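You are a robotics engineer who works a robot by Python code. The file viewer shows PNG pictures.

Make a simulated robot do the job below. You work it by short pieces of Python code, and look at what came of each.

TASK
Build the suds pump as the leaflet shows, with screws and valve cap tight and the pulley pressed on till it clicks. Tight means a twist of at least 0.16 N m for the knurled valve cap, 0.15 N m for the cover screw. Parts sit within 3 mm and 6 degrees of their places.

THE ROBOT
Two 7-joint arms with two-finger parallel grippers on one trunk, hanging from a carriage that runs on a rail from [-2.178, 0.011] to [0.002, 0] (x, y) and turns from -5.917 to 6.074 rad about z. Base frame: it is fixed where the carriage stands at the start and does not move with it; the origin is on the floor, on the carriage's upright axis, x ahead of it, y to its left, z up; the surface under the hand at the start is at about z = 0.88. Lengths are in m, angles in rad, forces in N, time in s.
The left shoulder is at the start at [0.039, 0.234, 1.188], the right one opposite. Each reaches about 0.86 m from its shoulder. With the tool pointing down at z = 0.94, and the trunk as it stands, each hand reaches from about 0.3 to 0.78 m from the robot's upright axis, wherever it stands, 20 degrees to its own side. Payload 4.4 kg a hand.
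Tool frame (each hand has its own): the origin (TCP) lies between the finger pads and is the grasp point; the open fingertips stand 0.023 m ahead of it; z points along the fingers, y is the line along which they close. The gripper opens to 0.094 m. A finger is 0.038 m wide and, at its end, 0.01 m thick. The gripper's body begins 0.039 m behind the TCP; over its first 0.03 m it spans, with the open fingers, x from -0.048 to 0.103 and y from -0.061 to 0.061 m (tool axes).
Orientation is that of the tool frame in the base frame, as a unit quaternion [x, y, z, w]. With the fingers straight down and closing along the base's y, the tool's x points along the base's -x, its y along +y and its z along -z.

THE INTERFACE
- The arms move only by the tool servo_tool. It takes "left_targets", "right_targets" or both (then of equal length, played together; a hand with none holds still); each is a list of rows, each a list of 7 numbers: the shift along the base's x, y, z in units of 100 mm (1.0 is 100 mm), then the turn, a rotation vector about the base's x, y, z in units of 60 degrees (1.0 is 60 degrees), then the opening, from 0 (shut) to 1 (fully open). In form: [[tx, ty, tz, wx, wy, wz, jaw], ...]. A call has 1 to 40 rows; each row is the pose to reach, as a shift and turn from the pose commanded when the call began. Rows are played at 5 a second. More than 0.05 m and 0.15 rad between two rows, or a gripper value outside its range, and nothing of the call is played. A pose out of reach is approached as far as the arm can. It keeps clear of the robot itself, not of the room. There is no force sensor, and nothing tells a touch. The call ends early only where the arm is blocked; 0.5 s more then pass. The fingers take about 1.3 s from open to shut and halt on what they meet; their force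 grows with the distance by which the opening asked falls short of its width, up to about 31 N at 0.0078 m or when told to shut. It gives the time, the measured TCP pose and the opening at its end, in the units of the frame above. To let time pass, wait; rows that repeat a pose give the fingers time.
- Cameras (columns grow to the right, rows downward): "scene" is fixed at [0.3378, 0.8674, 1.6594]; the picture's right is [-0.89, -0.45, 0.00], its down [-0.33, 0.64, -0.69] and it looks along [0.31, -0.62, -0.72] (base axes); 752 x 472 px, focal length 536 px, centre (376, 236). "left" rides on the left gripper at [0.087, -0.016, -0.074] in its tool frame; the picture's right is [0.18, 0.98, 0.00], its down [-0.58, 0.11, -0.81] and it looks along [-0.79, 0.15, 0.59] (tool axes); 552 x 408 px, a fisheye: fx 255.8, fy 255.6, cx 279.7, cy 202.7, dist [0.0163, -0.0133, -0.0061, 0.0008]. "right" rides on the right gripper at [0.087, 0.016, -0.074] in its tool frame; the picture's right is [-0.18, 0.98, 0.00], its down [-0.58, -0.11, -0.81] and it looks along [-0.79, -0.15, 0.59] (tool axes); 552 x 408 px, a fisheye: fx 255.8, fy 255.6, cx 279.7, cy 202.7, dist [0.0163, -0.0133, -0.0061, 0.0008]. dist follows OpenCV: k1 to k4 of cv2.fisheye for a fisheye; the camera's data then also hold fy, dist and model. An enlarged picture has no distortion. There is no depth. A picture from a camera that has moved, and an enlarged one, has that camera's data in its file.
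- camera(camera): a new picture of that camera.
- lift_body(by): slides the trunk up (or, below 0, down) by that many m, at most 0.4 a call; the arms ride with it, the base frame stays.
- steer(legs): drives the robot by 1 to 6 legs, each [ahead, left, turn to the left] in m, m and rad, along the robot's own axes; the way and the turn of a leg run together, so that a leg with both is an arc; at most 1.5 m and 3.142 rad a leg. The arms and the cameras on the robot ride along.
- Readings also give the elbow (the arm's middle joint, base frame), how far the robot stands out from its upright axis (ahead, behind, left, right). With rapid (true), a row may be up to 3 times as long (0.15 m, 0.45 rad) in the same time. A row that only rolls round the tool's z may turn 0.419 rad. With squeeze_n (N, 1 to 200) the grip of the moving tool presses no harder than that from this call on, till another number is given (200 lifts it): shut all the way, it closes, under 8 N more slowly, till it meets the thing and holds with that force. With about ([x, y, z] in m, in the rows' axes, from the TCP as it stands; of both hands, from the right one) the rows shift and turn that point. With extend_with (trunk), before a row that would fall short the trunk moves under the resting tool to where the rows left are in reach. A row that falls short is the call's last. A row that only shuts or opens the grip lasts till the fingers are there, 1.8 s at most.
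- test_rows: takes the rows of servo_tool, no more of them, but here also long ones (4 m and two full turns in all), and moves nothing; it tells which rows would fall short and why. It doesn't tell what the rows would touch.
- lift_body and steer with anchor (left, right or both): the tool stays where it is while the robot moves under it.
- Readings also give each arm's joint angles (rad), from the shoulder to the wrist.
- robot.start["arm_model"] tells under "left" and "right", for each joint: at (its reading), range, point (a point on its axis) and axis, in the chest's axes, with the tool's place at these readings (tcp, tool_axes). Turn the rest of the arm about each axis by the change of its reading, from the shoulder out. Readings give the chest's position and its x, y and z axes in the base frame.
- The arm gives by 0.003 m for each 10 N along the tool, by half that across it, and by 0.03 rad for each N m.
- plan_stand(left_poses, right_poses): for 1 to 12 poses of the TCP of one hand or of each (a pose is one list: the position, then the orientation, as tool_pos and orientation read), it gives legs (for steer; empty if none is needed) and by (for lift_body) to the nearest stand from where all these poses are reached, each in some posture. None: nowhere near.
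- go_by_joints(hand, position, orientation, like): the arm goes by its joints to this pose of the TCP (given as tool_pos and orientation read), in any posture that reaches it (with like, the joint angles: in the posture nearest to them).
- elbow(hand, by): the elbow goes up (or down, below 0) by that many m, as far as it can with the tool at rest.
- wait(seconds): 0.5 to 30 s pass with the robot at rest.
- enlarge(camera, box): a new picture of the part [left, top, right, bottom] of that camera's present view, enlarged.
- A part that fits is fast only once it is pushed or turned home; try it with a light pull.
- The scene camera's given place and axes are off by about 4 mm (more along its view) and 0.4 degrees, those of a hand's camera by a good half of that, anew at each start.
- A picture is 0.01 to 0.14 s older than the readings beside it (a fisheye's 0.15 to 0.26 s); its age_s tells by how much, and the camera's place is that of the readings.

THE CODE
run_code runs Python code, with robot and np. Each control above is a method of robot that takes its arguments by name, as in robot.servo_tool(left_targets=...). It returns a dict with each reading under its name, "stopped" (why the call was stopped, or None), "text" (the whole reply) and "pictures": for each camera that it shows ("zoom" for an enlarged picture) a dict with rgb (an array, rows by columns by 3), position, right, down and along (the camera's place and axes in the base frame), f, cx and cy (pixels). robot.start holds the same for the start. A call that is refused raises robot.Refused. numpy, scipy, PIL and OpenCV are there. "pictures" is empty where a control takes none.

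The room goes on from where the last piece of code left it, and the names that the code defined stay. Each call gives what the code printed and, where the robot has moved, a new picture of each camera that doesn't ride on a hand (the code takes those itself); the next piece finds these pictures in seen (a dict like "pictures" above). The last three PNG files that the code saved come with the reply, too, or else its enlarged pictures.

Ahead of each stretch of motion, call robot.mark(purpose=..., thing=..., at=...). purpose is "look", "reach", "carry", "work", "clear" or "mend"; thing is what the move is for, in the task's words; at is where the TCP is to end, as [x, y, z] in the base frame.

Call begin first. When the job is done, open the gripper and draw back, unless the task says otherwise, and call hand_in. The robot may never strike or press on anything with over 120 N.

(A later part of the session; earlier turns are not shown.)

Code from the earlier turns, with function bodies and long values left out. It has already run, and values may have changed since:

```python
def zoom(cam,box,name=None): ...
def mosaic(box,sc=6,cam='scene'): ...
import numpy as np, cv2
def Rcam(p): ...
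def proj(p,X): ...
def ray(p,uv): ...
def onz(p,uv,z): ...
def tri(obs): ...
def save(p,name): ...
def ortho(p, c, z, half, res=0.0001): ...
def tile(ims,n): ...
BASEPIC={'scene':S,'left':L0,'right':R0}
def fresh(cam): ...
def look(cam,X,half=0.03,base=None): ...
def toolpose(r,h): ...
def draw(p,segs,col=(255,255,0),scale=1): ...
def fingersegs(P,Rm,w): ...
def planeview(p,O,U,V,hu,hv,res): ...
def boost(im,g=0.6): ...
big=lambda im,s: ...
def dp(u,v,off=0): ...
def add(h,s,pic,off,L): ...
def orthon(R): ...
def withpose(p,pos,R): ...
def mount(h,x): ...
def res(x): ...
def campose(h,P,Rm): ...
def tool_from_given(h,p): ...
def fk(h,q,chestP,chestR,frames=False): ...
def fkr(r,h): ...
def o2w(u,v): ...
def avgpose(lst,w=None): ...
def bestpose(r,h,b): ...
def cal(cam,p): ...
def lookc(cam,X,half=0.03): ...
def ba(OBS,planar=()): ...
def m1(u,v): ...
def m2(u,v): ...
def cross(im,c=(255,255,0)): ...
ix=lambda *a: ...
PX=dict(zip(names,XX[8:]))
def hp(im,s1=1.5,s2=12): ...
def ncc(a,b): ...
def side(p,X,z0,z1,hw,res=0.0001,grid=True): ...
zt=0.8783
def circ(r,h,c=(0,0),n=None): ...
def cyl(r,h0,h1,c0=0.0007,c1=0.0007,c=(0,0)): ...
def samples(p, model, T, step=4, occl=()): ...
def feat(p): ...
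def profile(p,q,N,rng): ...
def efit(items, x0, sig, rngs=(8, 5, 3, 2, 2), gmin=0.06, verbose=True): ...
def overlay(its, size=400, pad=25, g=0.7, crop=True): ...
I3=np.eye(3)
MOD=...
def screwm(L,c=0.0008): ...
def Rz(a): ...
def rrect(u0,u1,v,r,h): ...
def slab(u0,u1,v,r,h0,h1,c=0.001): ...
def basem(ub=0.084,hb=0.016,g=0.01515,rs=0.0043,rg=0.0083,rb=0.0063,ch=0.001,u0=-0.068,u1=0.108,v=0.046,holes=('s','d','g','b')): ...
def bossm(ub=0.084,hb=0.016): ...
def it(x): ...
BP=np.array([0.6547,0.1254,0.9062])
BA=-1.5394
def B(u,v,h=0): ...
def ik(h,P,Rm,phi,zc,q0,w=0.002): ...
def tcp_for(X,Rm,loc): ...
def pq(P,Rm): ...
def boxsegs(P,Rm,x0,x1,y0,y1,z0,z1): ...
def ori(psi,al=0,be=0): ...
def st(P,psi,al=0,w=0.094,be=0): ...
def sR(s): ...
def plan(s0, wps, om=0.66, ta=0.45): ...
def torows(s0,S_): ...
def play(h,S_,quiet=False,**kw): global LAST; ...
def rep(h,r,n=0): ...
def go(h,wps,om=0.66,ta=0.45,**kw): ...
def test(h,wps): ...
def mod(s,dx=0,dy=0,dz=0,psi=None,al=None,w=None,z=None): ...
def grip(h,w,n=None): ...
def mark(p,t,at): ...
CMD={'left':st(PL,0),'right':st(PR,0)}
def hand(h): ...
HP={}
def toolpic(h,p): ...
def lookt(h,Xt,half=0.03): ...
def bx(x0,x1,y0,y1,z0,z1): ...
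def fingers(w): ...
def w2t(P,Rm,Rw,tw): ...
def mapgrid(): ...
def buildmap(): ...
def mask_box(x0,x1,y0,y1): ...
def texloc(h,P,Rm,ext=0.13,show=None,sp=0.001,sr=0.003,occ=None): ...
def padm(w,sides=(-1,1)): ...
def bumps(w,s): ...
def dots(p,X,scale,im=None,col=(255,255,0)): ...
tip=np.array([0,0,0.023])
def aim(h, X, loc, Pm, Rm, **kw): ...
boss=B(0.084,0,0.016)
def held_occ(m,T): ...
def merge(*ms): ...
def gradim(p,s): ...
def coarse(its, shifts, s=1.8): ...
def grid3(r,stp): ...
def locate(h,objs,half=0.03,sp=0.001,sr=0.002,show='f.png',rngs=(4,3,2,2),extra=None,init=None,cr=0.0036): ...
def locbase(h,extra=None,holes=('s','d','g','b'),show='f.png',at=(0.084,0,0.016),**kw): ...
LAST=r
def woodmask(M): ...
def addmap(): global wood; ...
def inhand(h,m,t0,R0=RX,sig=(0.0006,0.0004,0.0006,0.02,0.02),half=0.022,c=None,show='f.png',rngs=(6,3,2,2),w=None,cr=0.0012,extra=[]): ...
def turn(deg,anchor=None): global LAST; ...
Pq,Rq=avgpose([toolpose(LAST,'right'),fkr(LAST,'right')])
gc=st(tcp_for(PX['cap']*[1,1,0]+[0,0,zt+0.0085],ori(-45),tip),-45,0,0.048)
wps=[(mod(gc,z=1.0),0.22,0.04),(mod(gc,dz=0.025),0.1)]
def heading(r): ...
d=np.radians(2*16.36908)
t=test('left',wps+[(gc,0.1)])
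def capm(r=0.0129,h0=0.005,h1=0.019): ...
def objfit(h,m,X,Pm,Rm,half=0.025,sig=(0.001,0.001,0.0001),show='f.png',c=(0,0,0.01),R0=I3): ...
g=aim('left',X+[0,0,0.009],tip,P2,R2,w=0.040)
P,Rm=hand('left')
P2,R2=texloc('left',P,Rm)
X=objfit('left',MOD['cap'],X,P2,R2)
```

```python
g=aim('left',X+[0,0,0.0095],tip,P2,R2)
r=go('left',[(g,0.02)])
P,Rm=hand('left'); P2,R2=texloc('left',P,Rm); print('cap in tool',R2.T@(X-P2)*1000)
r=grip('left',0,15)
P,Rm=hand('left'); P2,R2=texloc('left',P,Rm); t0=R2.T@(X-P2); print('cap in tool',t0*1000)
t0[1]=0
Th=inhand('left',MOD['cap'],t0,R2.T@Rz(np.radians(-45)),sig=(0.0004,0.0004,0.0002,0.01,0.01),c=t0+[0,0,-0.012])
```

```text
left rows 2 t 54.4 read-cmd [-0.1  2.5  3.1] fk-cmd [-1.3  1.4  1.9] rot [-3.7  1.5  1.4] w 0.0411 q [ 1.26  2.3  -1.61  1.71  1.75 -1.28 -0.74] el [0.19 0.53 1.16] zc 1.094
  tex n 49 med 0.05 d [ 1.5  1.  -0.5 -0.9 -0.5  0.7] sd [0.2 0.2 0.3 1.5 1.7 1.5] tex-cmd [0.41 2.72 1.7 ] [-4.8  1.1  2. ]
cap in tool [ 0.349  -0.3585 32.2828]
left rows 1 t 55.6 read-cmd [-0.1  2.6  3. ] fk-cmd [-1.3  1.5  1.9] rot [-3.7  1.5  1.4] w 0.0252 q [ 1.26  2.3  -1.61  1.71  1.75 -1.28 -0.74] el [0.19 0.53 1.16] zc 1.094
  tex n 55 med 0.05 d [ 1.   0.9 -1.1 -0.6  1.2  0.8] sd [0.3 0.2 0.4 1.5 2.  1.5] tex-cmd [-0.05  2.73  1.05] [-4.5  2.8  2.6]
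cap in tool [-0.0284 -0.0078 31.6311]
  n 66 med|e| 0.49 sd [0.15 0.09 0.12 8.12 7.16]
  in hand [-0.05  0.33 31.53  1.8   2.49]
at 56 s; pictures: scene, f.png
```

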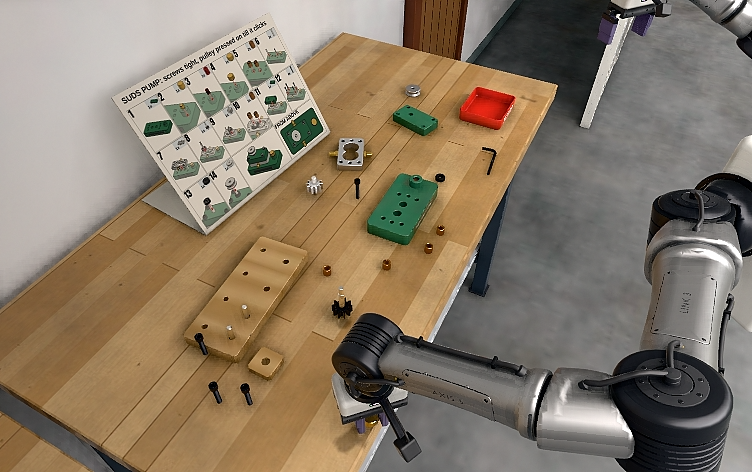

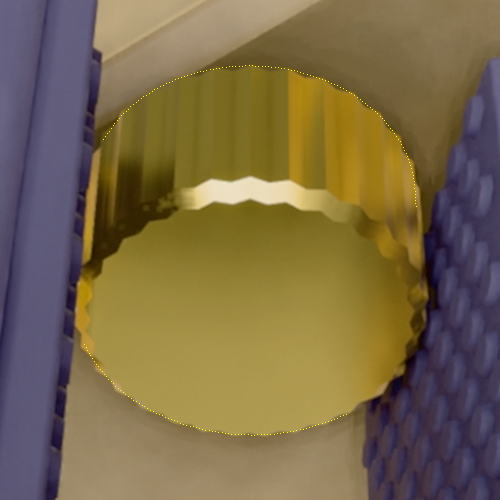

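```python
addmap()
locc=np.array([0,0.0001,0.0316])
OFF=np.array([0.0005,0.002,0])
hov=st(tcp_for(boss+[0,0,0.005],ori(85),locc)-OFF,85,0,0)
mark('carry','knurled valve cap',mod(hov,dz=-0.006))
wps=[(mod(CMD['left'],z=0.99,psi=-38),0.12,0.04),(mod(hov,z=0.99,psi=80),0.22,0.02),(hov,0.05)]
t=test('left',wps)
r=go('left',wps,om=0.72)
hand('left'); Th2=inhand('left',MOD['cap'],locc,Th[0],sig=(0.0004,0.0004,0.0002,0.01,0.01),c=locc+[0,0,-0.012],show='g.png')
P3,R3=locbase('left',held_occ(MOD['cap'],Th2))
P,Rm=hand('left'); P2,R2=texloc('left',P,Rm,ext=0.16)
print('part-hole',(P3+R3@Th2[1]-boss)*1000,(P2+R2@Th2[1]-boss)*1000,'axis',R3@Th2[0][:,2])
save(lookc('scene',boss+[0,0,0.01],0.03),'h.png')
```

```text
test 23 every row is in reach
left rows 22 t 60.5 read-cmd [-1.9  1.8  1.9] fk-cmd [-0.4  1.5  0.1] rot [ 4.2 -1.6  3.8] w 0.0252 q [ 1.1   1.16 -0.87  1.76  1.44 -1.87  2.67] el [0.51 0.32 1.03] zc 1.088
  n 43 med|e| 0.36 sd [0.16 0.1  0.13 8.66 7.23]
  in hand [-0.05  0.28 31.54  1.77  2.03]
  n 172 med|e| 0.23 sd [0.12 0.11 0.14 1.51 2.18 1.86]
  vis-read [ 1.4 -0.7 -1. ]  vis-cmd [ 0.13  0.97 -0.21] [ 4.3 -1.1  3.7]
  tex n 130 med 0.06 d [ 1.5 -0.5 -0.8  0.2  1.4  0.1] sd [0.1 0.1 0.1 0.6 0.7 0.4] tex-cmd [0.21 1.18 0.01] [ 3.4 -0.4  3.1]
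part-hole [-0.5146 -0.8283  4.8468] [-0.4599 -0.6476  5.0693] axis [0.008  0.0007 1.    ]
at 60 s; pictures: scene, g.png, f.png, h.png
```

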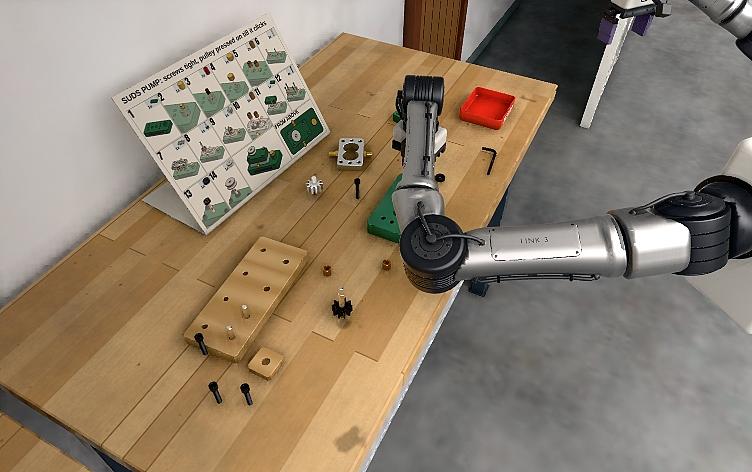

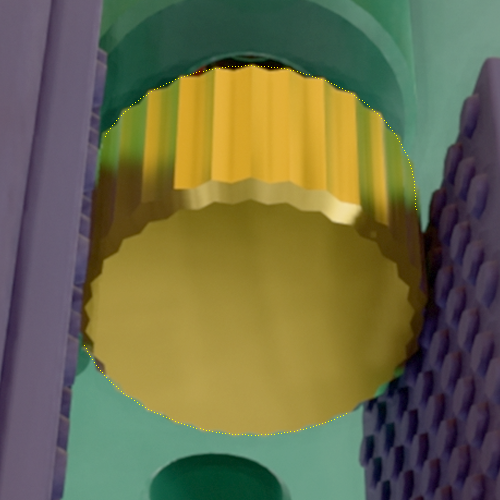

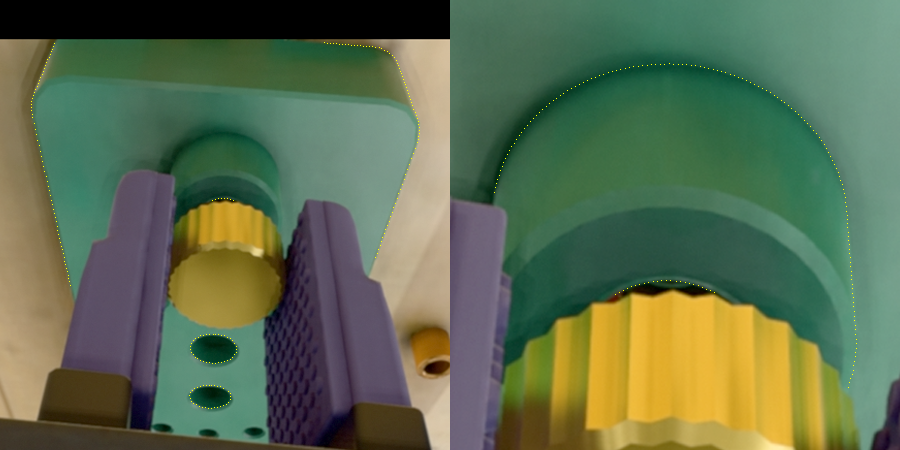

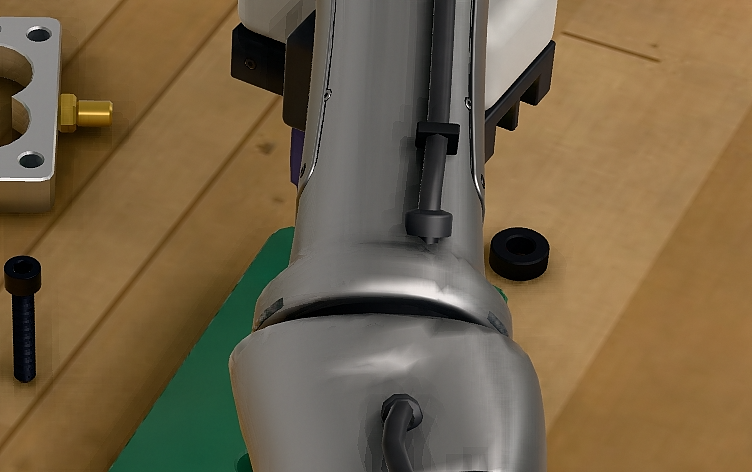

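```python
print(LAST['text'])
g=aim('left',boss+[0,0,-0.002],locc,(P3+P2)/2,R3)
def rollrows(s0,dpsi,dz=0,rate=22,w=None):
    n=int(np.ceil(abs(dpsi)/rate))+1; f=np.r_[0.5,np.ones(n-2),0.5] if n>2 else np.ones(n); f=np.cumsum(f)/f.sum()
    return [mod(s0,dz=dz*a,psi=s0[3]+dpsi*a,w=w) for a in f]
print(robot.test_rows(left_targets=torows(CMD['left'],[g]+rollrows(g,-310)))['text'])
```

```text
clock: 60.5
left_tool_pos: [0.655, 0.0412, 0.9607]
left_orientation: [-0.677, 0.736, 0.001, 0.002]
left_gripper_width: 0.0252
left_joint angles: [1.105, 1.159, -0.867, 1.761, 1.435, -1.871, 2.674]
left_elbow: [0.5098, 0.3174, 1.0309]
right_tool_pos: [0.3708, -0.4991, 1.0929]
right_orientation: [0.33, 0.944, 0.0, 0.0]
right_gripper_width: 0.094
right_joint angles: [1.618, 0.44, -1.15, 1.328, 1.504, -2.009, 0.883]
right_elbow: [0.074, -0.5316, 1.119]
left joints allow a turn about the tool's z of: [5.585, -0.349]
trunk travel left (down, up): [-0.229, 0.541]
robot x, y, heading: [-0.0027, 0.0008, -0.669]
stands out: [0.657, 0.094, 0.646, 0.451]
chest position: [-0.0009, 0.0, 1.0884]
chest axes: [[0.783, -0.622, -0.0001], [0.622, 0.783, 0.0], [0.0, 0.0, 1.0]]
every row is in reach
at 60 s; pictures: scene
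```

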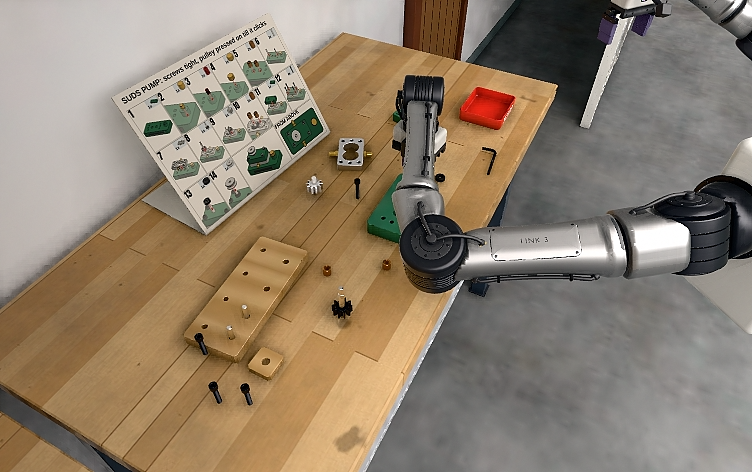

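```python
g=aim('left',boss+[0,0,-0.0035],locc,(P3+P2)/2,R3)
r=go('left',[(mod(g,dz=0.0055),0.015,0.001),(g,0.012)])
def capstate(show=True):
    hand('left'); T=inhand('left',MOD['cap'],locc,Th[0],sig=(0.0003,0.0004,0.002,0.01,0.01),c=locc+[0,0,-0.012],show='g.png' if show else None)
    P3,R3=locbase('left',held_occ(MOD['cap'],T),show='f.png' if show else None)
    P,Rm=hand('left'); P2,R2=texloc('left',P,Rm,ext=0.16)
    print('part-hole',(P3+R3@T[1]-boss)*1000,(P2+R2@T[1]-boss)*1000,'axis',R3@T[0][:,2]); return P3,R3,P2,R2,T
P3,R3,P2,R2,Th2=capstate()
```

```text
left rows 6 t 61.8 read-cmd [-0.7  1.4  5. ] fk-cmd [-0.6  1.1  3.9] rot [4.3 1.2 3.8] w 0.0252 q [ 1.09  1.16 -0.87  1.76  1.43 -1.86  2.67] el [0.51 0.32 1.03] zc 1.089
  n 44 med|e| 0.35 sd [0.19 0.1  0.16 8.63 7.31]
  in hand [-0.24  0.33 31.57  0.58  4.66]
  n 150 med|e| 0.25 sd [0.1  0.1  0.15 1.73 2.06 1.99]
  vis-read [ 1.1  0.3 -1.3]  vis-cmd [0.15 1.93 2.66] [1.  1.  3.5]
  tex n 127 med 0.07 d [ 0.9  0.1 -0.7  1.2  0.3  0.5] sd [0.1 0.1 0.  0.6 0.7 0.4] tex-cmd [-0.08  1.7   3.22] [3.5 0.4 2.7]
part-hole [-0.3025  1.0167 -0.7027] [-0.508   0.8632 -0.1419] axis [0.0092 0.0067 0.9999]
at 62 s; pictures: scene, g.png, f.png
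```

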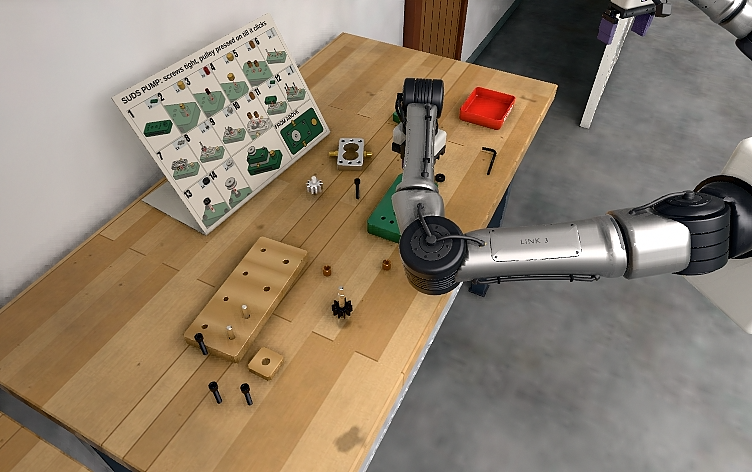

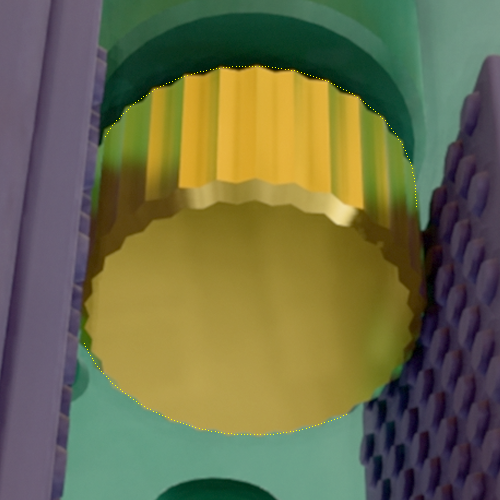

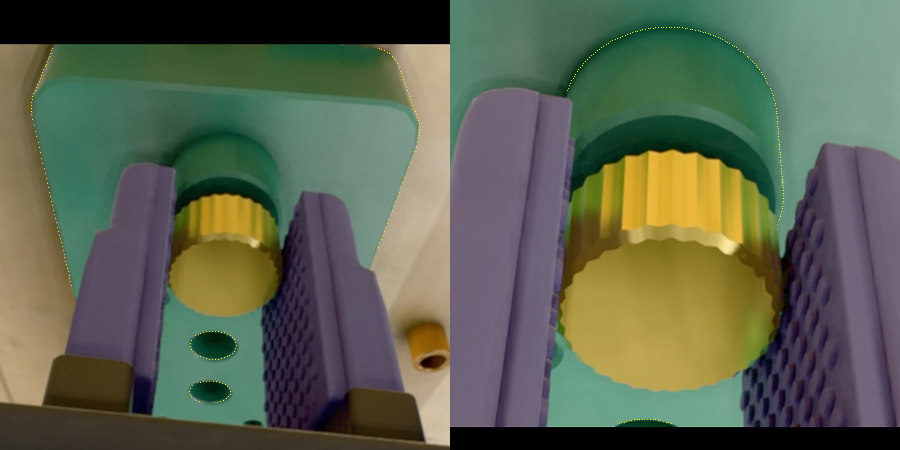

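```python
r=go('left',[(mod(CMD['left'],dx=0.0005,dy=-0.0011),0.01)])
P3,R3,P2,R2,Th2=capstate()
```

```text
left rows 2 t 62.3 read-cmd [-1.2  2.5  5. ] fk-cmd [-1.5  1.9  3.9] rot [ 2.8 -0.1  3.8] w 0.0252 q [ 1.09  1.16 -0.87  1.76  1.43 -1.86  2.67] el [0.51 0.32 1.03] zc 1.089
  n 54 med|e| 0.38 sd [0.17 0.09 0.15 8.37 7.09]
  in hand [-0.31  0.4  31.63 -0.91  4.78]
  n 147 med|e| 0.25 sd [0.11 0.08 0.14 1.41 2.1  1.87]
  vis-read [ 1.3  0.5 -1.4]  vis-cmd [-0.37  3.12  2.61] [-0.9  0.   2.3]
  tex n 126 med 0.07 d [ 1.1  0.2 -0.7  1.4  0.5  1.3] sd [0.1 0.1 0.1 0.6 0.8 0.4] tex-cmd [-0.6   2.79  3.22] [ 3.1 -0.1  2.6]
part-hole [-0.3389  1.1197 -0.8247] [-0.5645  0.9149 -0.2123] axis [0.0068 0.0088 0.9999]
at 62 s; pictures: scene, g.png, f.png
```

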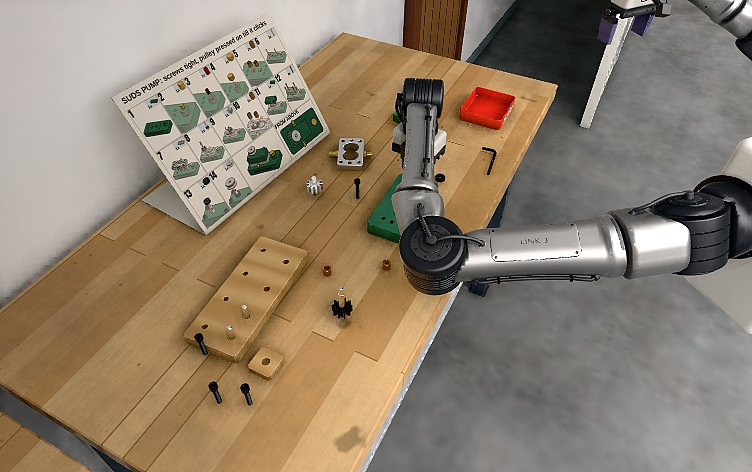

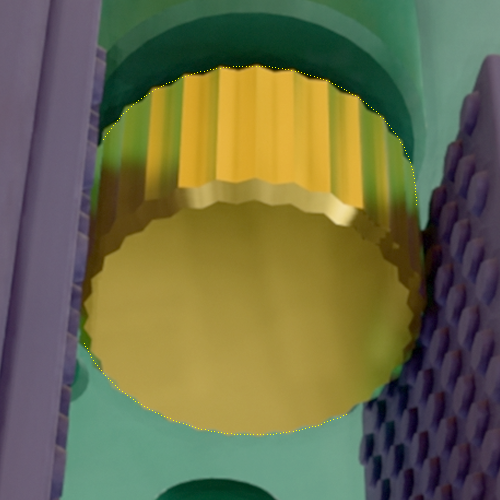

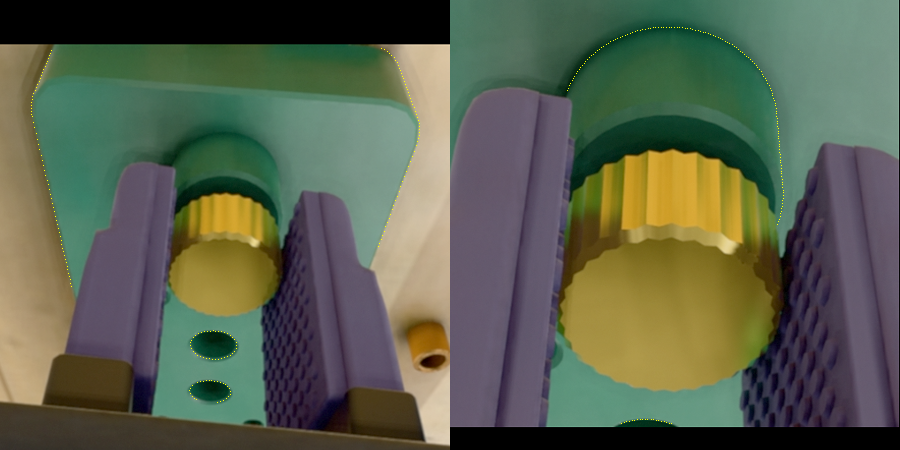

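```python
mark('work','knurled valve cap',CMD['left'])
r=play('left',rollrows(CMD['left'],-90,rate=20))
P3,R3,P2,R2,Th2=capstate()
```

```text
left rows 6 t 63.9 read-cmd [-0.9  2.2  4.5] fk-cmd [-1.2  2.7  4.8] rot [-2.1 -1.9  5.2] w 0.0252 q [ 1.11  1.17 -0.9   1.76  1.44 -1.83  1.11] el [0.51 0.33 1.04] zc 1.093
  n 58 med|e| 0.43 sd [0.18 0.1  0.15 8.5  7.24]
  in hand [-0.34  0.39 31.63  0.51  4.07]
  n 88 med|e| 0.27 sd [0.29 0.1  0.43 2.33 2.89 2.34]
  vis-read [ 0.3 -0.2 -1. ]  vis-cmd [-1.22  1.98  3.42] [-2.4 -2.4  7.5]
  texloc: too few
part-hole [-0.3786 -0.0521 -0.0064] [-0.7244  0.1706  0.9661] axis [ 0.0047 -0.0057  1.    ]
at 64 s; pictures: scene, g.png, f.png
```

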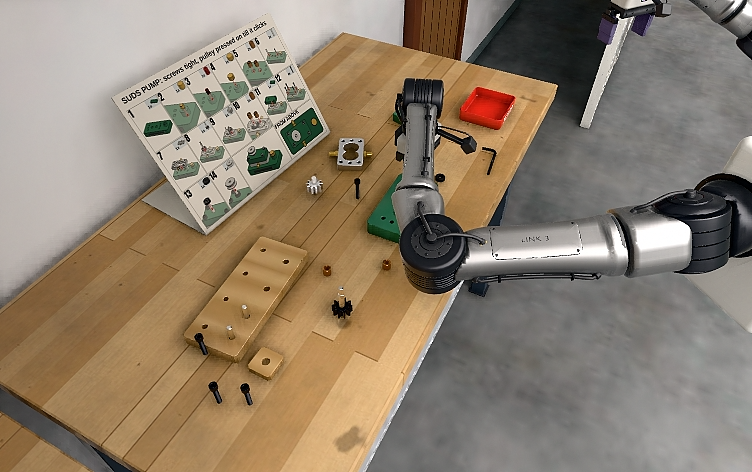

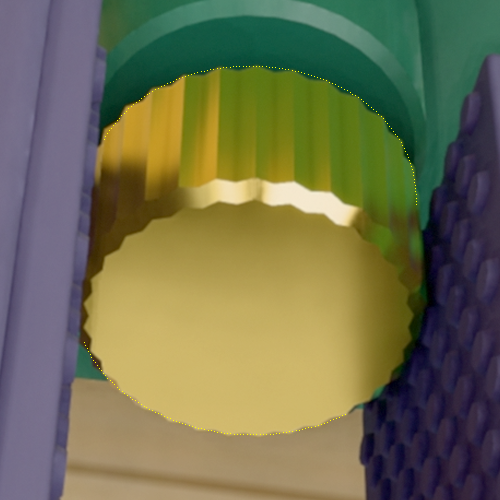

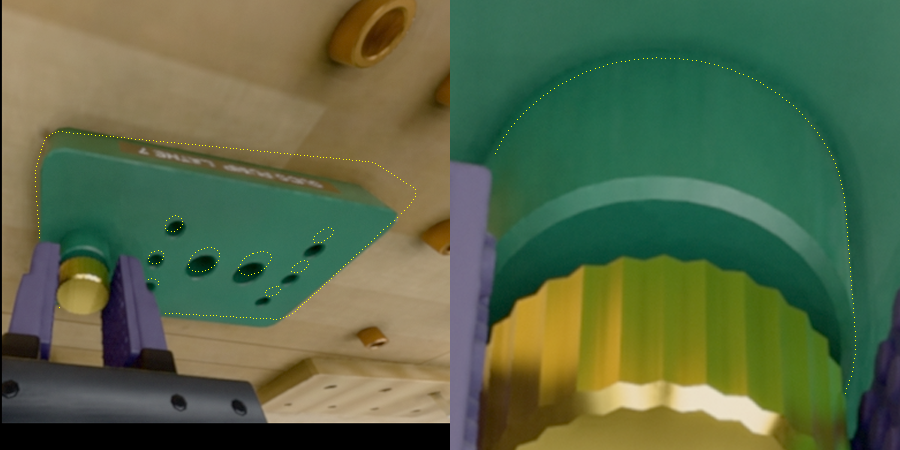

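```python
def basefit(pics,ocs,model=None,rng_a=0.2,show='f.png',about=(0.084,0,0)):
    # pics posed in the map; updates BP,BA
    global BP,BA,boss
    m=model or basem(); c=B(*about); best=None
    for da in np.arange(-rng_a,rng_a+1e-9,0.006):
        R=Rz(BA+da); t=c-R@np.array(about); sh=grid3(0.002,0.001); sh=sh[np.abs(sh[:,2])<1e-9]
        sc=coarse([(p,m,(R,t),oc) for p,oc in zip(pics,ocs)],sh,s=2.5)
        if best is None or sc.max()>best[0]: best=(sc.max(),BA+da,t+sh[sc.argmax()])
    it=lambda x:[(p,m,(Rz(x[3]),x[:3]),oc) for p,oc in zip(pics,ocs)]
    x=efit(it,np.r_[best[2],best[1]],[0.002,0.002,0.0002,0.02],rngs=(6,4,2,2))
    print('  base',np.round(x[:3],4),'angle %.2f'%np.degrees(x[3]),'change',np.round((x[:3]-BP)*1000,1),'%.2f deg'%np.degrees(x[3]-BA))
    BP=np.r_[x[:2],0.9062];BA=x[3];boss=B(0.084,0,0.016)
    if show: save(tile([overlay([i],600,30) for i in it(x)],len(pics)),show)
def worldpic(h,X,half,Pm,Rm): return withpose(lookt(h,Rm.T@(np.asarray(X)-Pm),half),*campose(h,Pm,Rm))
def worldocc(h,Pm,Rm,extra=[]): return [o@Rm.T+Pm for o in fingers(LAST[h+'_gripper_width'])+extra]
P,Rm=hand('left'); P2,R2=texloc('left',P3,R3,ext=0.2)
basefit([worldpic('left',B(0.02,0,0),0.09,P2,R2),lookc('scene',B(0,0,0),0.06)],[worldocc('left',P2,R2,held_occ(MOD['cap'],Th2)),[]])
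print(boss)
P3,R3,P2,R2,Th2=capstate(False)
```

```text
tex n 15 med 0.47 d [ 3.1 -1.2 -2.3 -1.8  0.8  1.6] sd [0.3 0.5 0.4 2.9 2.8 2.8] tex-cmd [1.84 0.79 1.09] [-4.2 -1.6  9.1]
  n 243 med|e| 0.36 sd [0.1  0.17 0.17 1.23]
  base [0.6546 0.1253 0.9062] angle -88.30 change [-0.1 -0.1 -0. ] -0.10 deg
[0.6571 0.0413 0.9222]
  n 58 med|e| 0.36 sd [0.18 0.09 0.14 8.39 7.17]
  in hand [-0.3   0.39 31.6   0.52  4.7 ]
  n 88 med|e| 0.45 sd [0.28 0.1  0.42 2.25 2.88 2.55]
  vis-read [ 0.1 -0.3 -0.9]  vis-cmd [-1.52  1.88  3.48] [-2.9 -2.6  7. ]
  texloc: too few
part-hole [-0.4409 -0.068   0.0818] [-0.4984  0.27    0.9935] axis [ 0.0051 -0.0053  1.    ]
at 64 s; pictures: f.png
```

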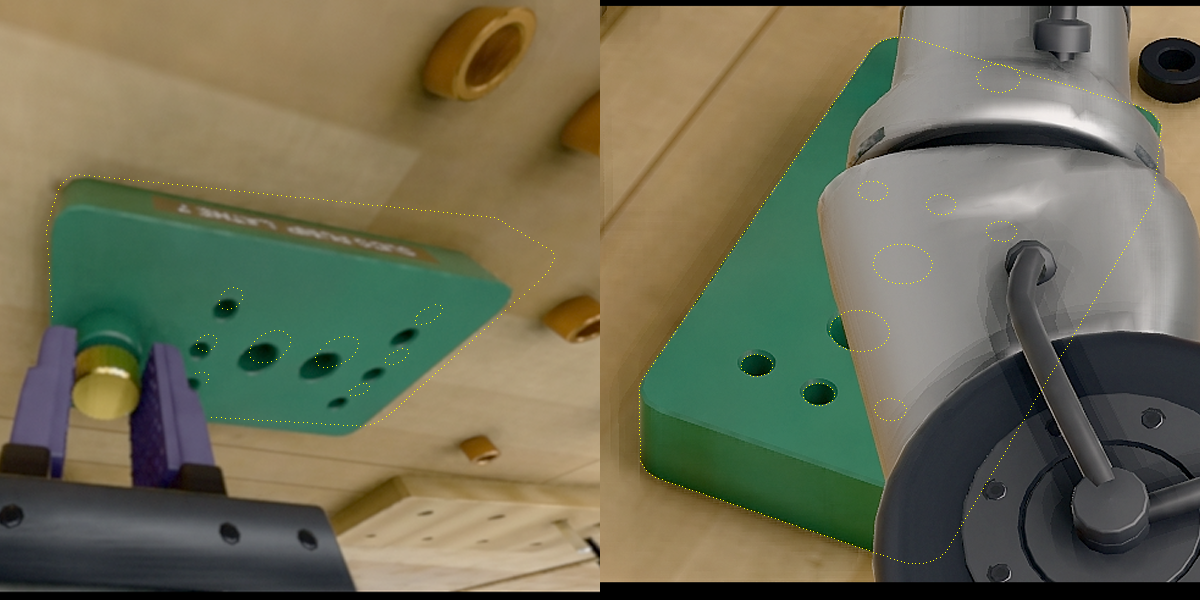

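```python
BP=np.array([0.6547,0.1254,0.9062]);BA=-1.5394;boss=B(0.084,0,0.016)
def settle(h,s=0.5):
    global LAST
    LAST=robot.wait(seconds=s); rep(h,LAST)
settle('left')
P3,R3,P2,R2,Th2=capstate()
print(BASEPIC['left']['age_s'])
```

```text
left rows 0 t 64.4 read-cmd [-0.9  2.2  4.5] fk-cmd [-1.2  2.7  4.8] rot [-2.1 -1.9  5.2] w 0.0252 q [ 1.11  1.17 -0.9   1.76  1.44 -1.83  1.11] el [0.51 0.33 1.04] zc 1.093
  n 57 med|e| 0.50 sd [0.18 0.09 0.15 8.56 7.4 ]
  in hand [-0.35  0.39 31.64  1.22  5.89]
  n 240 med|e| 0.16 sd [0.19 0.06 0.26 1.69 2.46 1.36]
  vis-read [ 1.4 -0.  -1.5]  vis-cmd [-0.22  2.15  2.93] [-1.3 -4.3  6.4]
  tex n 191 med 0.06 d [ 1.4  0.5 -1.6 -0.6 -1.1  1.2] sd [0.1 0.1 0.1 0.6 0.8 0.7] tex-cmd [-0.19  2.68  2.75] [-2.5 -3.5  6.9]
part-hole [ 0.6912  0.1497 -0.5041] [ 0.6914  0.6472 -0.6839] axis [ 0.0046 -0.0077  1.    ]
0.231
at 64 s; pictures: scene, g.png, f.png
```

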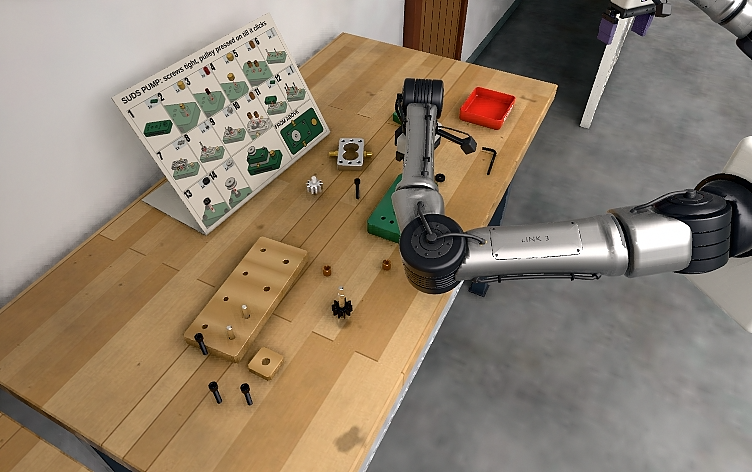

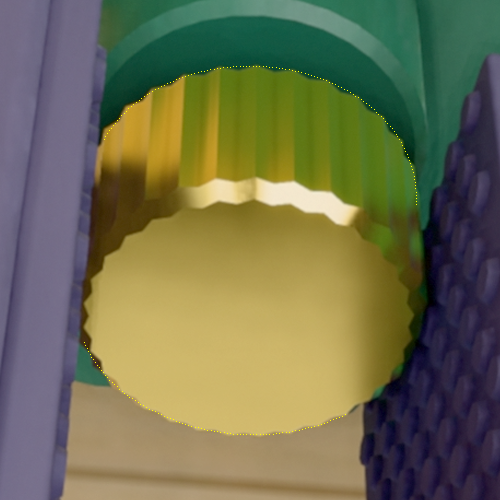

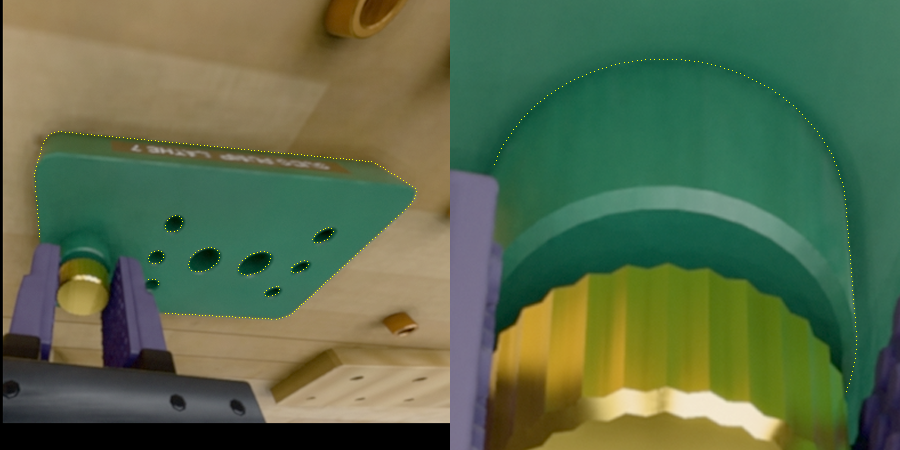

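```python
s=mod(CMD['left'],dx=-0.0008,dy=0.0015)
r=play('left',[s]+rollrows(s,-220,rate=20))
settle('left')
locc=np.array([0.0004,0.0003,0.0308])
P3,R3,P2,R2,Th2=capstate()
```

```text
left rows 13 t 67.4 read-cmd [-0.9  1.1  2. ] fk-cmd [-1.   0.5  3.1] rot [1.5 3.7 1.4] w 0.0252 q [ 1.22  1.2  -1.04  1.76  1.48 -1.79 -2.73] el [0.51 0.33 1.04] zc 1.089
left rows 0 t 67.9 read-cmd [-0.9  1.1  2. ] fk-cmd [-1.   0.7  2.7] rot [1.5 3.7 1.4] w 0.0252 q [ 1.21  1.2  -1.04  1.76  1.48 -1.79 -2.73] el [0.51 0.33 1.04] zc 1.089
  n 50 med|e| 0.43 sd [0.19 0.09 0.16 8.44 7.32]
  in hand [-0.13  0.4  30.95 -2.32  8.06]
  n 150 med|e| 0.23 sd [0.17 0.06 0.26 1.59 2.59 1.41]
  vis-read [ 0.5  0.4 -0.7]  vis-cmd [-0.43  1.41  1.54] [-1.7  1.  -2. ]
  tex n 125 med 0.06 d [ 1.   0.2 -0.8  0.9  1.5  0.8] sd [0.1 0.2 0.1 1.  0.7 0.6] tex-cmd [0.07 1.25 1.4 ] [2.  4.3 2.3]
part-hole [-1.2438  0.353  -1.1985] [-0.8467  0.3081 -1.342 ] axis [-0.004   0.0133  0.9999]
at 68 s; pictures: scene, g.png, f.png
```

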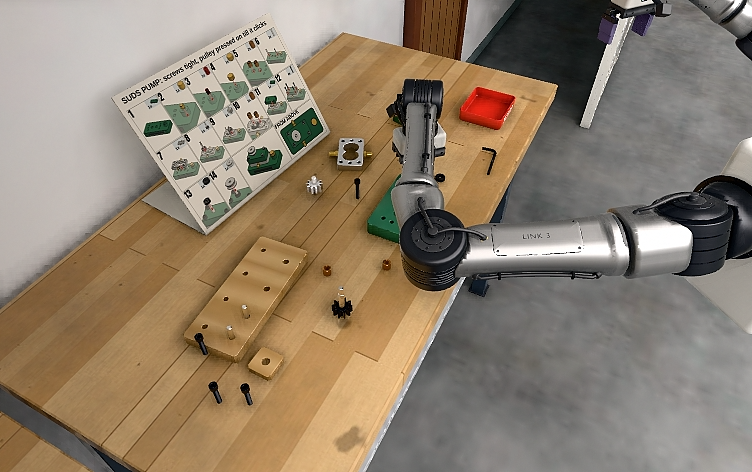

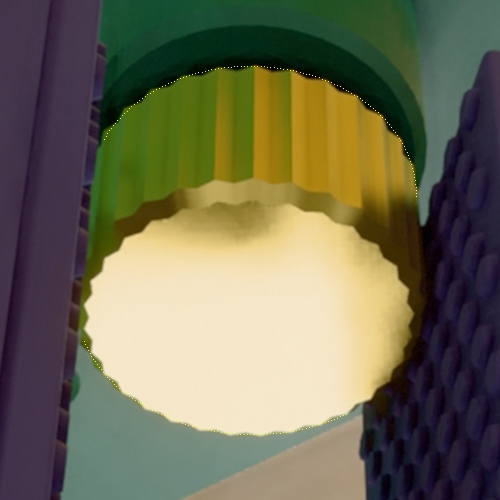

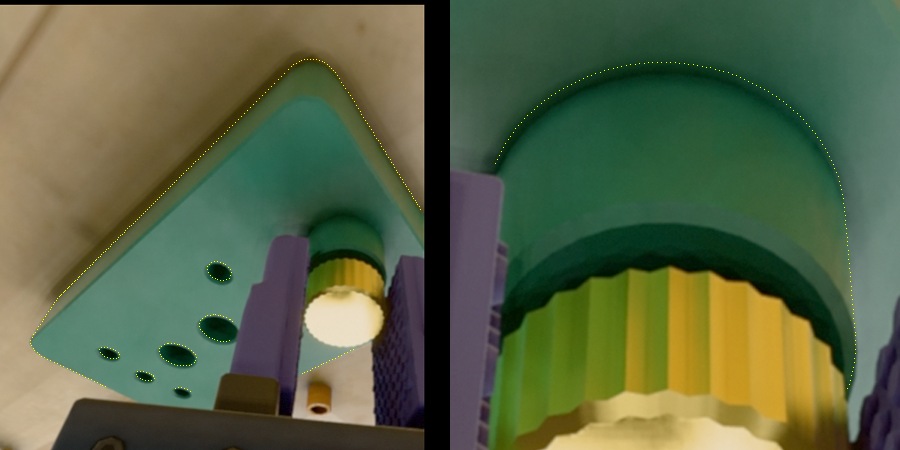

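```python
def try_play(h,S_,**kw):
    try: return play(h,S_,**kw)
    except robot.Refused as e: print('REFUSED',e); return None
def capz():
    # cap height over its seat, cap taken to be on the boss axis
    P3,R3=locbase('left',[cyl(0.0135,0.0,0.021)@w2t(*HP['left'],I3,boss)[0].T+w2t(*HP['left'],I3,boss)[1]],show='f.png')
    p=lookt('left',R3.T@(boss+[0,0,0.01]-P3),0.025); oc=fingers(LAST['left_gripper_width'])
    it=lambda x:[(p,MOD['cap'],w2t(P3,R3,I3,boss+x),oc)]
    zs=np.arange(-0.007,0.001,0.0002); sc=coarse(it(np.zeros(3)),np.outer(zs,[0,0,1])@R3)
    x=efit(it,[0,0,zs[sc.argmax()]],[0.00005,0.00005,0.002],rngs=(4,3,2)); print('  cap tip z',np.round(x*1000,2),'tips over boss %.1f'%((P3+R3@tip-boss)[2]*1000), 'axis off',np.round((P3+R3@tip-boss)[:2]*1000,1))
    save(overlay(it(x),500,80),'g.png'); return x[2],P3,R3
r=grip('left',0.036)
s=mod(CMD['left'],dz=0.001)
r=play('left',[s]+rollrows(s,310,rate=23))
settle('left')
zc_,P3,R3=capz()
```

```text
left rows 1 t 68.6 read-cmd [0.1 2.3 0.2] fk-cmd [-0.7  2.   1.3] rot [1.5 3.7 1.4] w 0.0359 q [ 1.21  1.2  -1.04  1.76  1.48 -1.79 -2.74] el [0.51 0.33 1.05] zc 1.089
left rows 16 t 72.2 read-cmd [-0.8  2.   1.6] fk-cmd [-0.9  1.3  1.5] rot [ 2.8 -0.1  6.6] w 0.0359 q [ 1.07  1.16 -0.86  1.76  1.42 -1.85  2.67] el [0.51 0.32 1.03] zc 1.094
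left rows 0 t 72.7 read-cmd [-1.   1.8  1.5] fk-cmd [-1.2  1.2  1.5] rot [ 4.2 -1.6  1. ] w 0.0359 q [ 1.07  1.16 -0.86  1.77  1.42 -1.85  2.67] el [0.51 0.32 1.03] zc 1.094
  n 166 med|e| 0.33 sd [0.08 0.08 0.13 1.59 1.83 1.71]
  vis-read [ 1.2  0.7 -1.7]  vis-cmd [-0.1   2.28 -0.66] [ 4.4 -0.4  2.6]
  n 40 med|e| 0.50 sd [0.03 0.05 0.07]
  cap tip z [ 0.01  0.01 -0.97] tips over boss 5.5 axis off [-0.5  1.6]
at 73 s; pictures: scene, f.png, g.png
```

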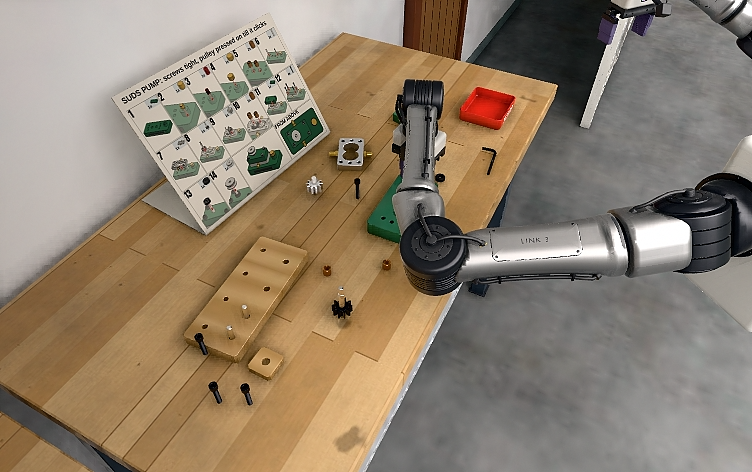

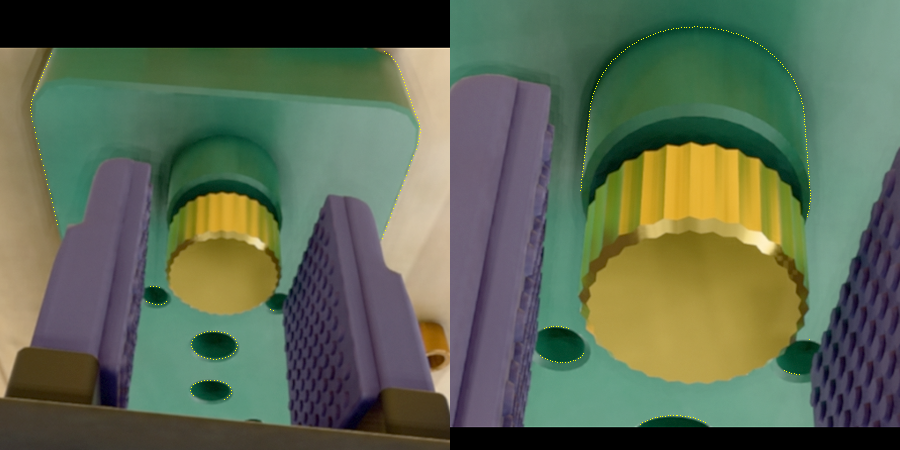

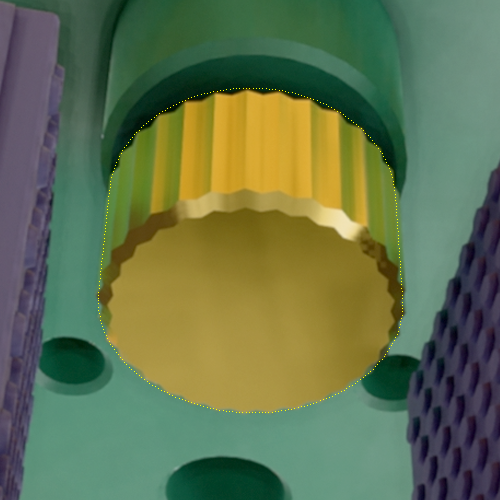

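```python
s=mod(CMD['left'],dx=0.0004,dy=-0.0013,w=0.032)
r=play('left',[s]); r=grip('left',0,6)
r=try_play('left',rollrows(CMD['left'],-310,dz=-0.0016,rate=23))
if r is None: r=play('left',rollrows(CMD['left'],-310,rate=23))
settle('left')
zc_,P3,R3=capz()
```

```text
left rows 1 t 73.4 read-cmd [-1.6  0.9  1.4] fk-cmd [-1.1 -0.1  0.8] rot [ 4.2 -1.6  1. ] w 0.0321 q [ 1.07  1.16 -0.86  1.76  1.42 -1.86  2.67] el [0.51 0.32 1.03] zc 1.094
left rows 1 t 74.4 read-cmd [-1.6  1.6  0.7] fk-cmd [-1.2  0.6  1.7] rot [4.3 1.2 1. ] w 0.0251 q [ 1.07  1.16 -0.86  1.76  1.42 -1.86  2.67] el [0.51 0.32 1.03] zc 1.094
left rows 15 t 77.8 read-cmd [-1.2  1.7  0.1] fk-cmd [-1.3  2.3  0.4] rot [5.2 2.2 1.4] w 0.0251 q [ 1.21  1.19 -1.04  1.76  1.48 -1.79 -2.73] el [0.51 0.32 1.05] zc 1.090
left rows 0 t 78.3 read-cmd [-1.2  1.7  0.1] fk-cmd [-1.8  2.   0.5] rot [5.2 2.2 1.4] w 0.0251 q [ 1.21  1.19 -1.04  1.76  1.48 -1.79 -2.73] el [0.51 0.32 1.05] zc 1.090
  n 142 med|e| 0.23 sd [0.18 0.06 0.26 1.64 2.61 1.64]
  vis-read [ 0.9  0.2 -0.3]  vis-cmd [-0.78  2.41 -0.45] [ 5.2  0.2 -0.1]
  n 32 med|e| 0.57 sd [0.05 0.04 0.07]
  cap tip z [-0.01 -0.01 -1.9 ] tips over boss 4.2 axis off [-0.8  0.4]
at 78 s; pictures: scene, f.png, g.png
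```

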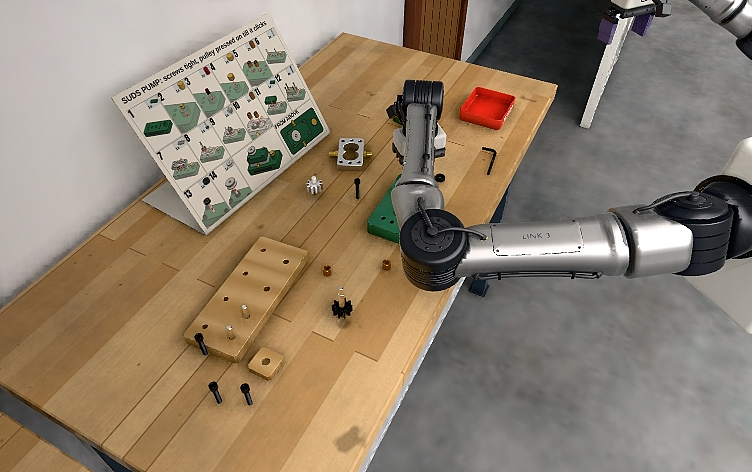

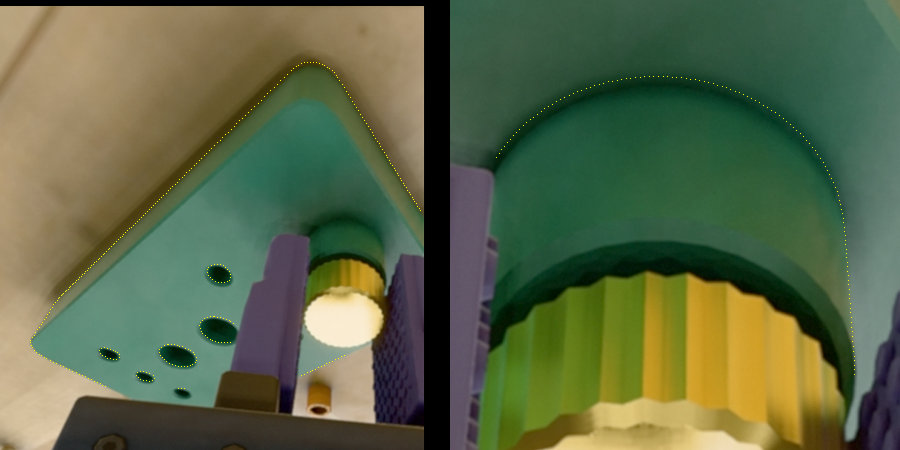

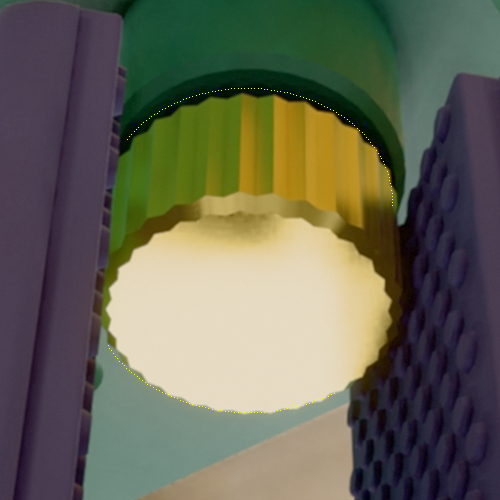

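```python
def stroke(h,wopen,sq,dpsi=310,dz=-0.0015,up=0.0,dxy=(0,0),back=None):
    back=dpsi if back is None else back
    grip(h,wopen); s=CMD[h].copy()
    rows=rollrows(s,back,dz=up,rate=23)
    for k,q in enumerate(rows): q[:2]+=np.array(dxy)*(k+1)/len(rows)
    play(h,rows,quiet=True); grip(h,0,sq)
    play(h,rollrows(CMD[h],-dpsi,dz=dz,rate=23),quiet=True); settle(h)
stroke('left',0.034,6,up=0.001,dxy=(0.0003,0))
zc_,P3,R3=capz()
```

```text
left rows 1 t 79.1 read-cmd [-1.2  1.7  0.1] fk-cmd [-1.8  2.1  0.5] rot [7.1 1.4 5.8] w 0.0343 q [ 1.21  1.19 -1.04  1.76  1.48 -1.79 -2.73] el [0.51 0.32 1.05] zc 1.090
left rows 1 t 83.6 read-cmd [-2.   2.4  1.3] fk-cmd [-3.1  1.8  1.6] rot [5.8 2.6 3.8] w 0.0253 q [ 1.1   1.16 -0.88  1.76  1.44 -1.85  2.68] el [0.51 0.32 1.03] zc 1.089
left rows 0 t 87.5 read-cmd [-2.3  2.7  1.5] fk-cmd [-2.3  2.   0.5] rot [ 7.1  1.4 -5. ] w 0.0253 q [ 1.2   1.19 -1.03  1.76  1.47 -1.8  -2.74] el [0.51 0.33 1.05] zc 1.088
  n 126 med|e| 0.17 sd [0.18 0.07 0.28 1.74 2.74 1.46]
  vis-read [ 1.2  0.4 -0.9]  vis-cmd [-1.04  2.43 -0.43] [ 2.7  0.7 -7. ]
  n 41 med|e| 0.53 sd [0.05 0.04 0.07]
  cap tip z [-0.   -0.01 -2.97] tips over boss 3.7 axis off [-0.8  0.4]
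at 87 s; pictures: scene, f.png, g.png
```

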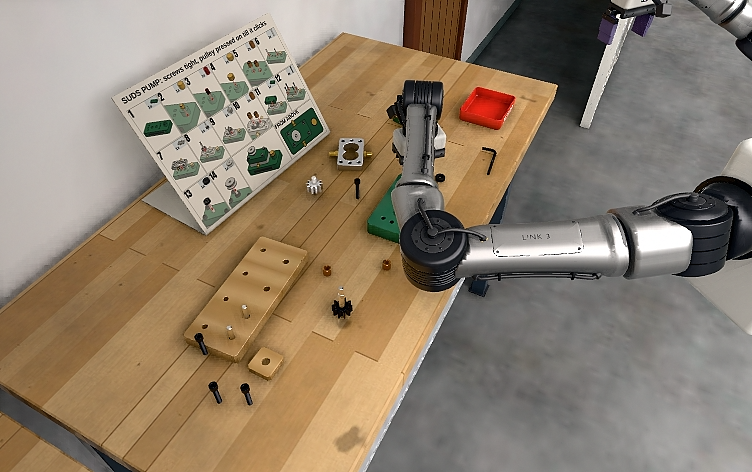

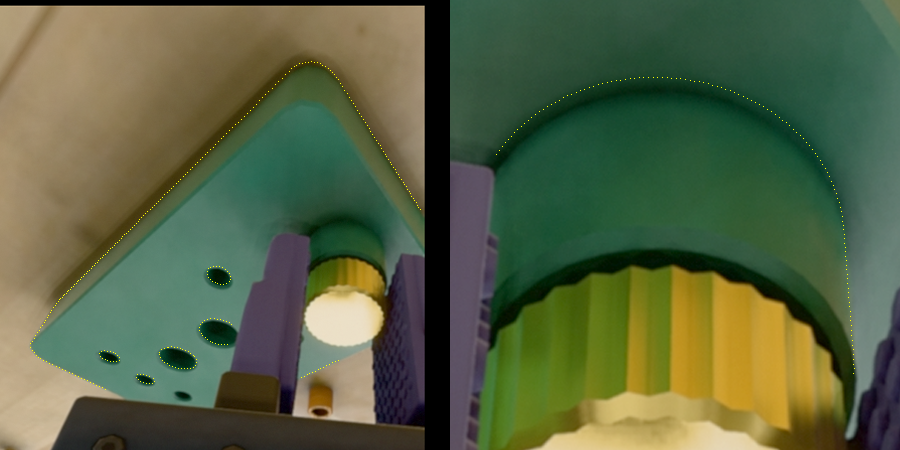

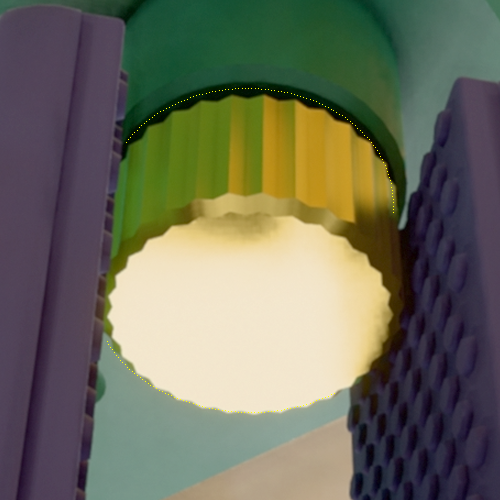

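```python
stroke('left',0.034,6,dpsi=240,back=310,dz=-0.0011,up=0.001)
zc_,P3,R3=capz()
```

```text
left rows 1 t 88.3 read-cmd [-0.3  1.7  0.4] fk-cmd [-2.   1.4  0.7] rot [7.8 3.2 3.2] w 0.0341 q [ 1.2   1.19 -1.03  1.76  1.47 -1.8  -2.73] el [0.51 0.32 1.04] zc 1.088
left rows 1 t 93.2 read-cmd [-1.8  2.6 -1. ] fk-cmd [-1.4  2.7  0.2] rot [0.  0.  6.6] w 0.0252 q [ 1.11  1.17 -0.9   1.76  1.44 -1.84  2.68] el [0.51 0.32 1.03] zc 1.089
left rows 0 t 96.5 read-cmd [-1.6  2.2 -0. ] fk-cmd [-1.7  2.8  1.4] rot [-0.9  3.9  3.2] w 0.0256 q [ 1.16  1.19 -0.98  1.76  1.46 -1.8  -1.52] el [0.51 0.33 1.04] zc 1.091
  n 299 med|e| 0.19 sd [0.12 0.13 0.19 1.69 1.7  0.93]
  vis-read [ 1.4 -0.9 -1. ]  vis-cmd [-0.61  1.96 -0.13] [-1.  1. -0.]
  n 29 med|e| 0.36 sd [0.05 0.05 0.07]
  cap tip z [-0.   -0.   -4.22] tips over boss 3.9 axis off [-0.3 -0.2]
at 96 s; pictures: scene, f.png, g.png
```

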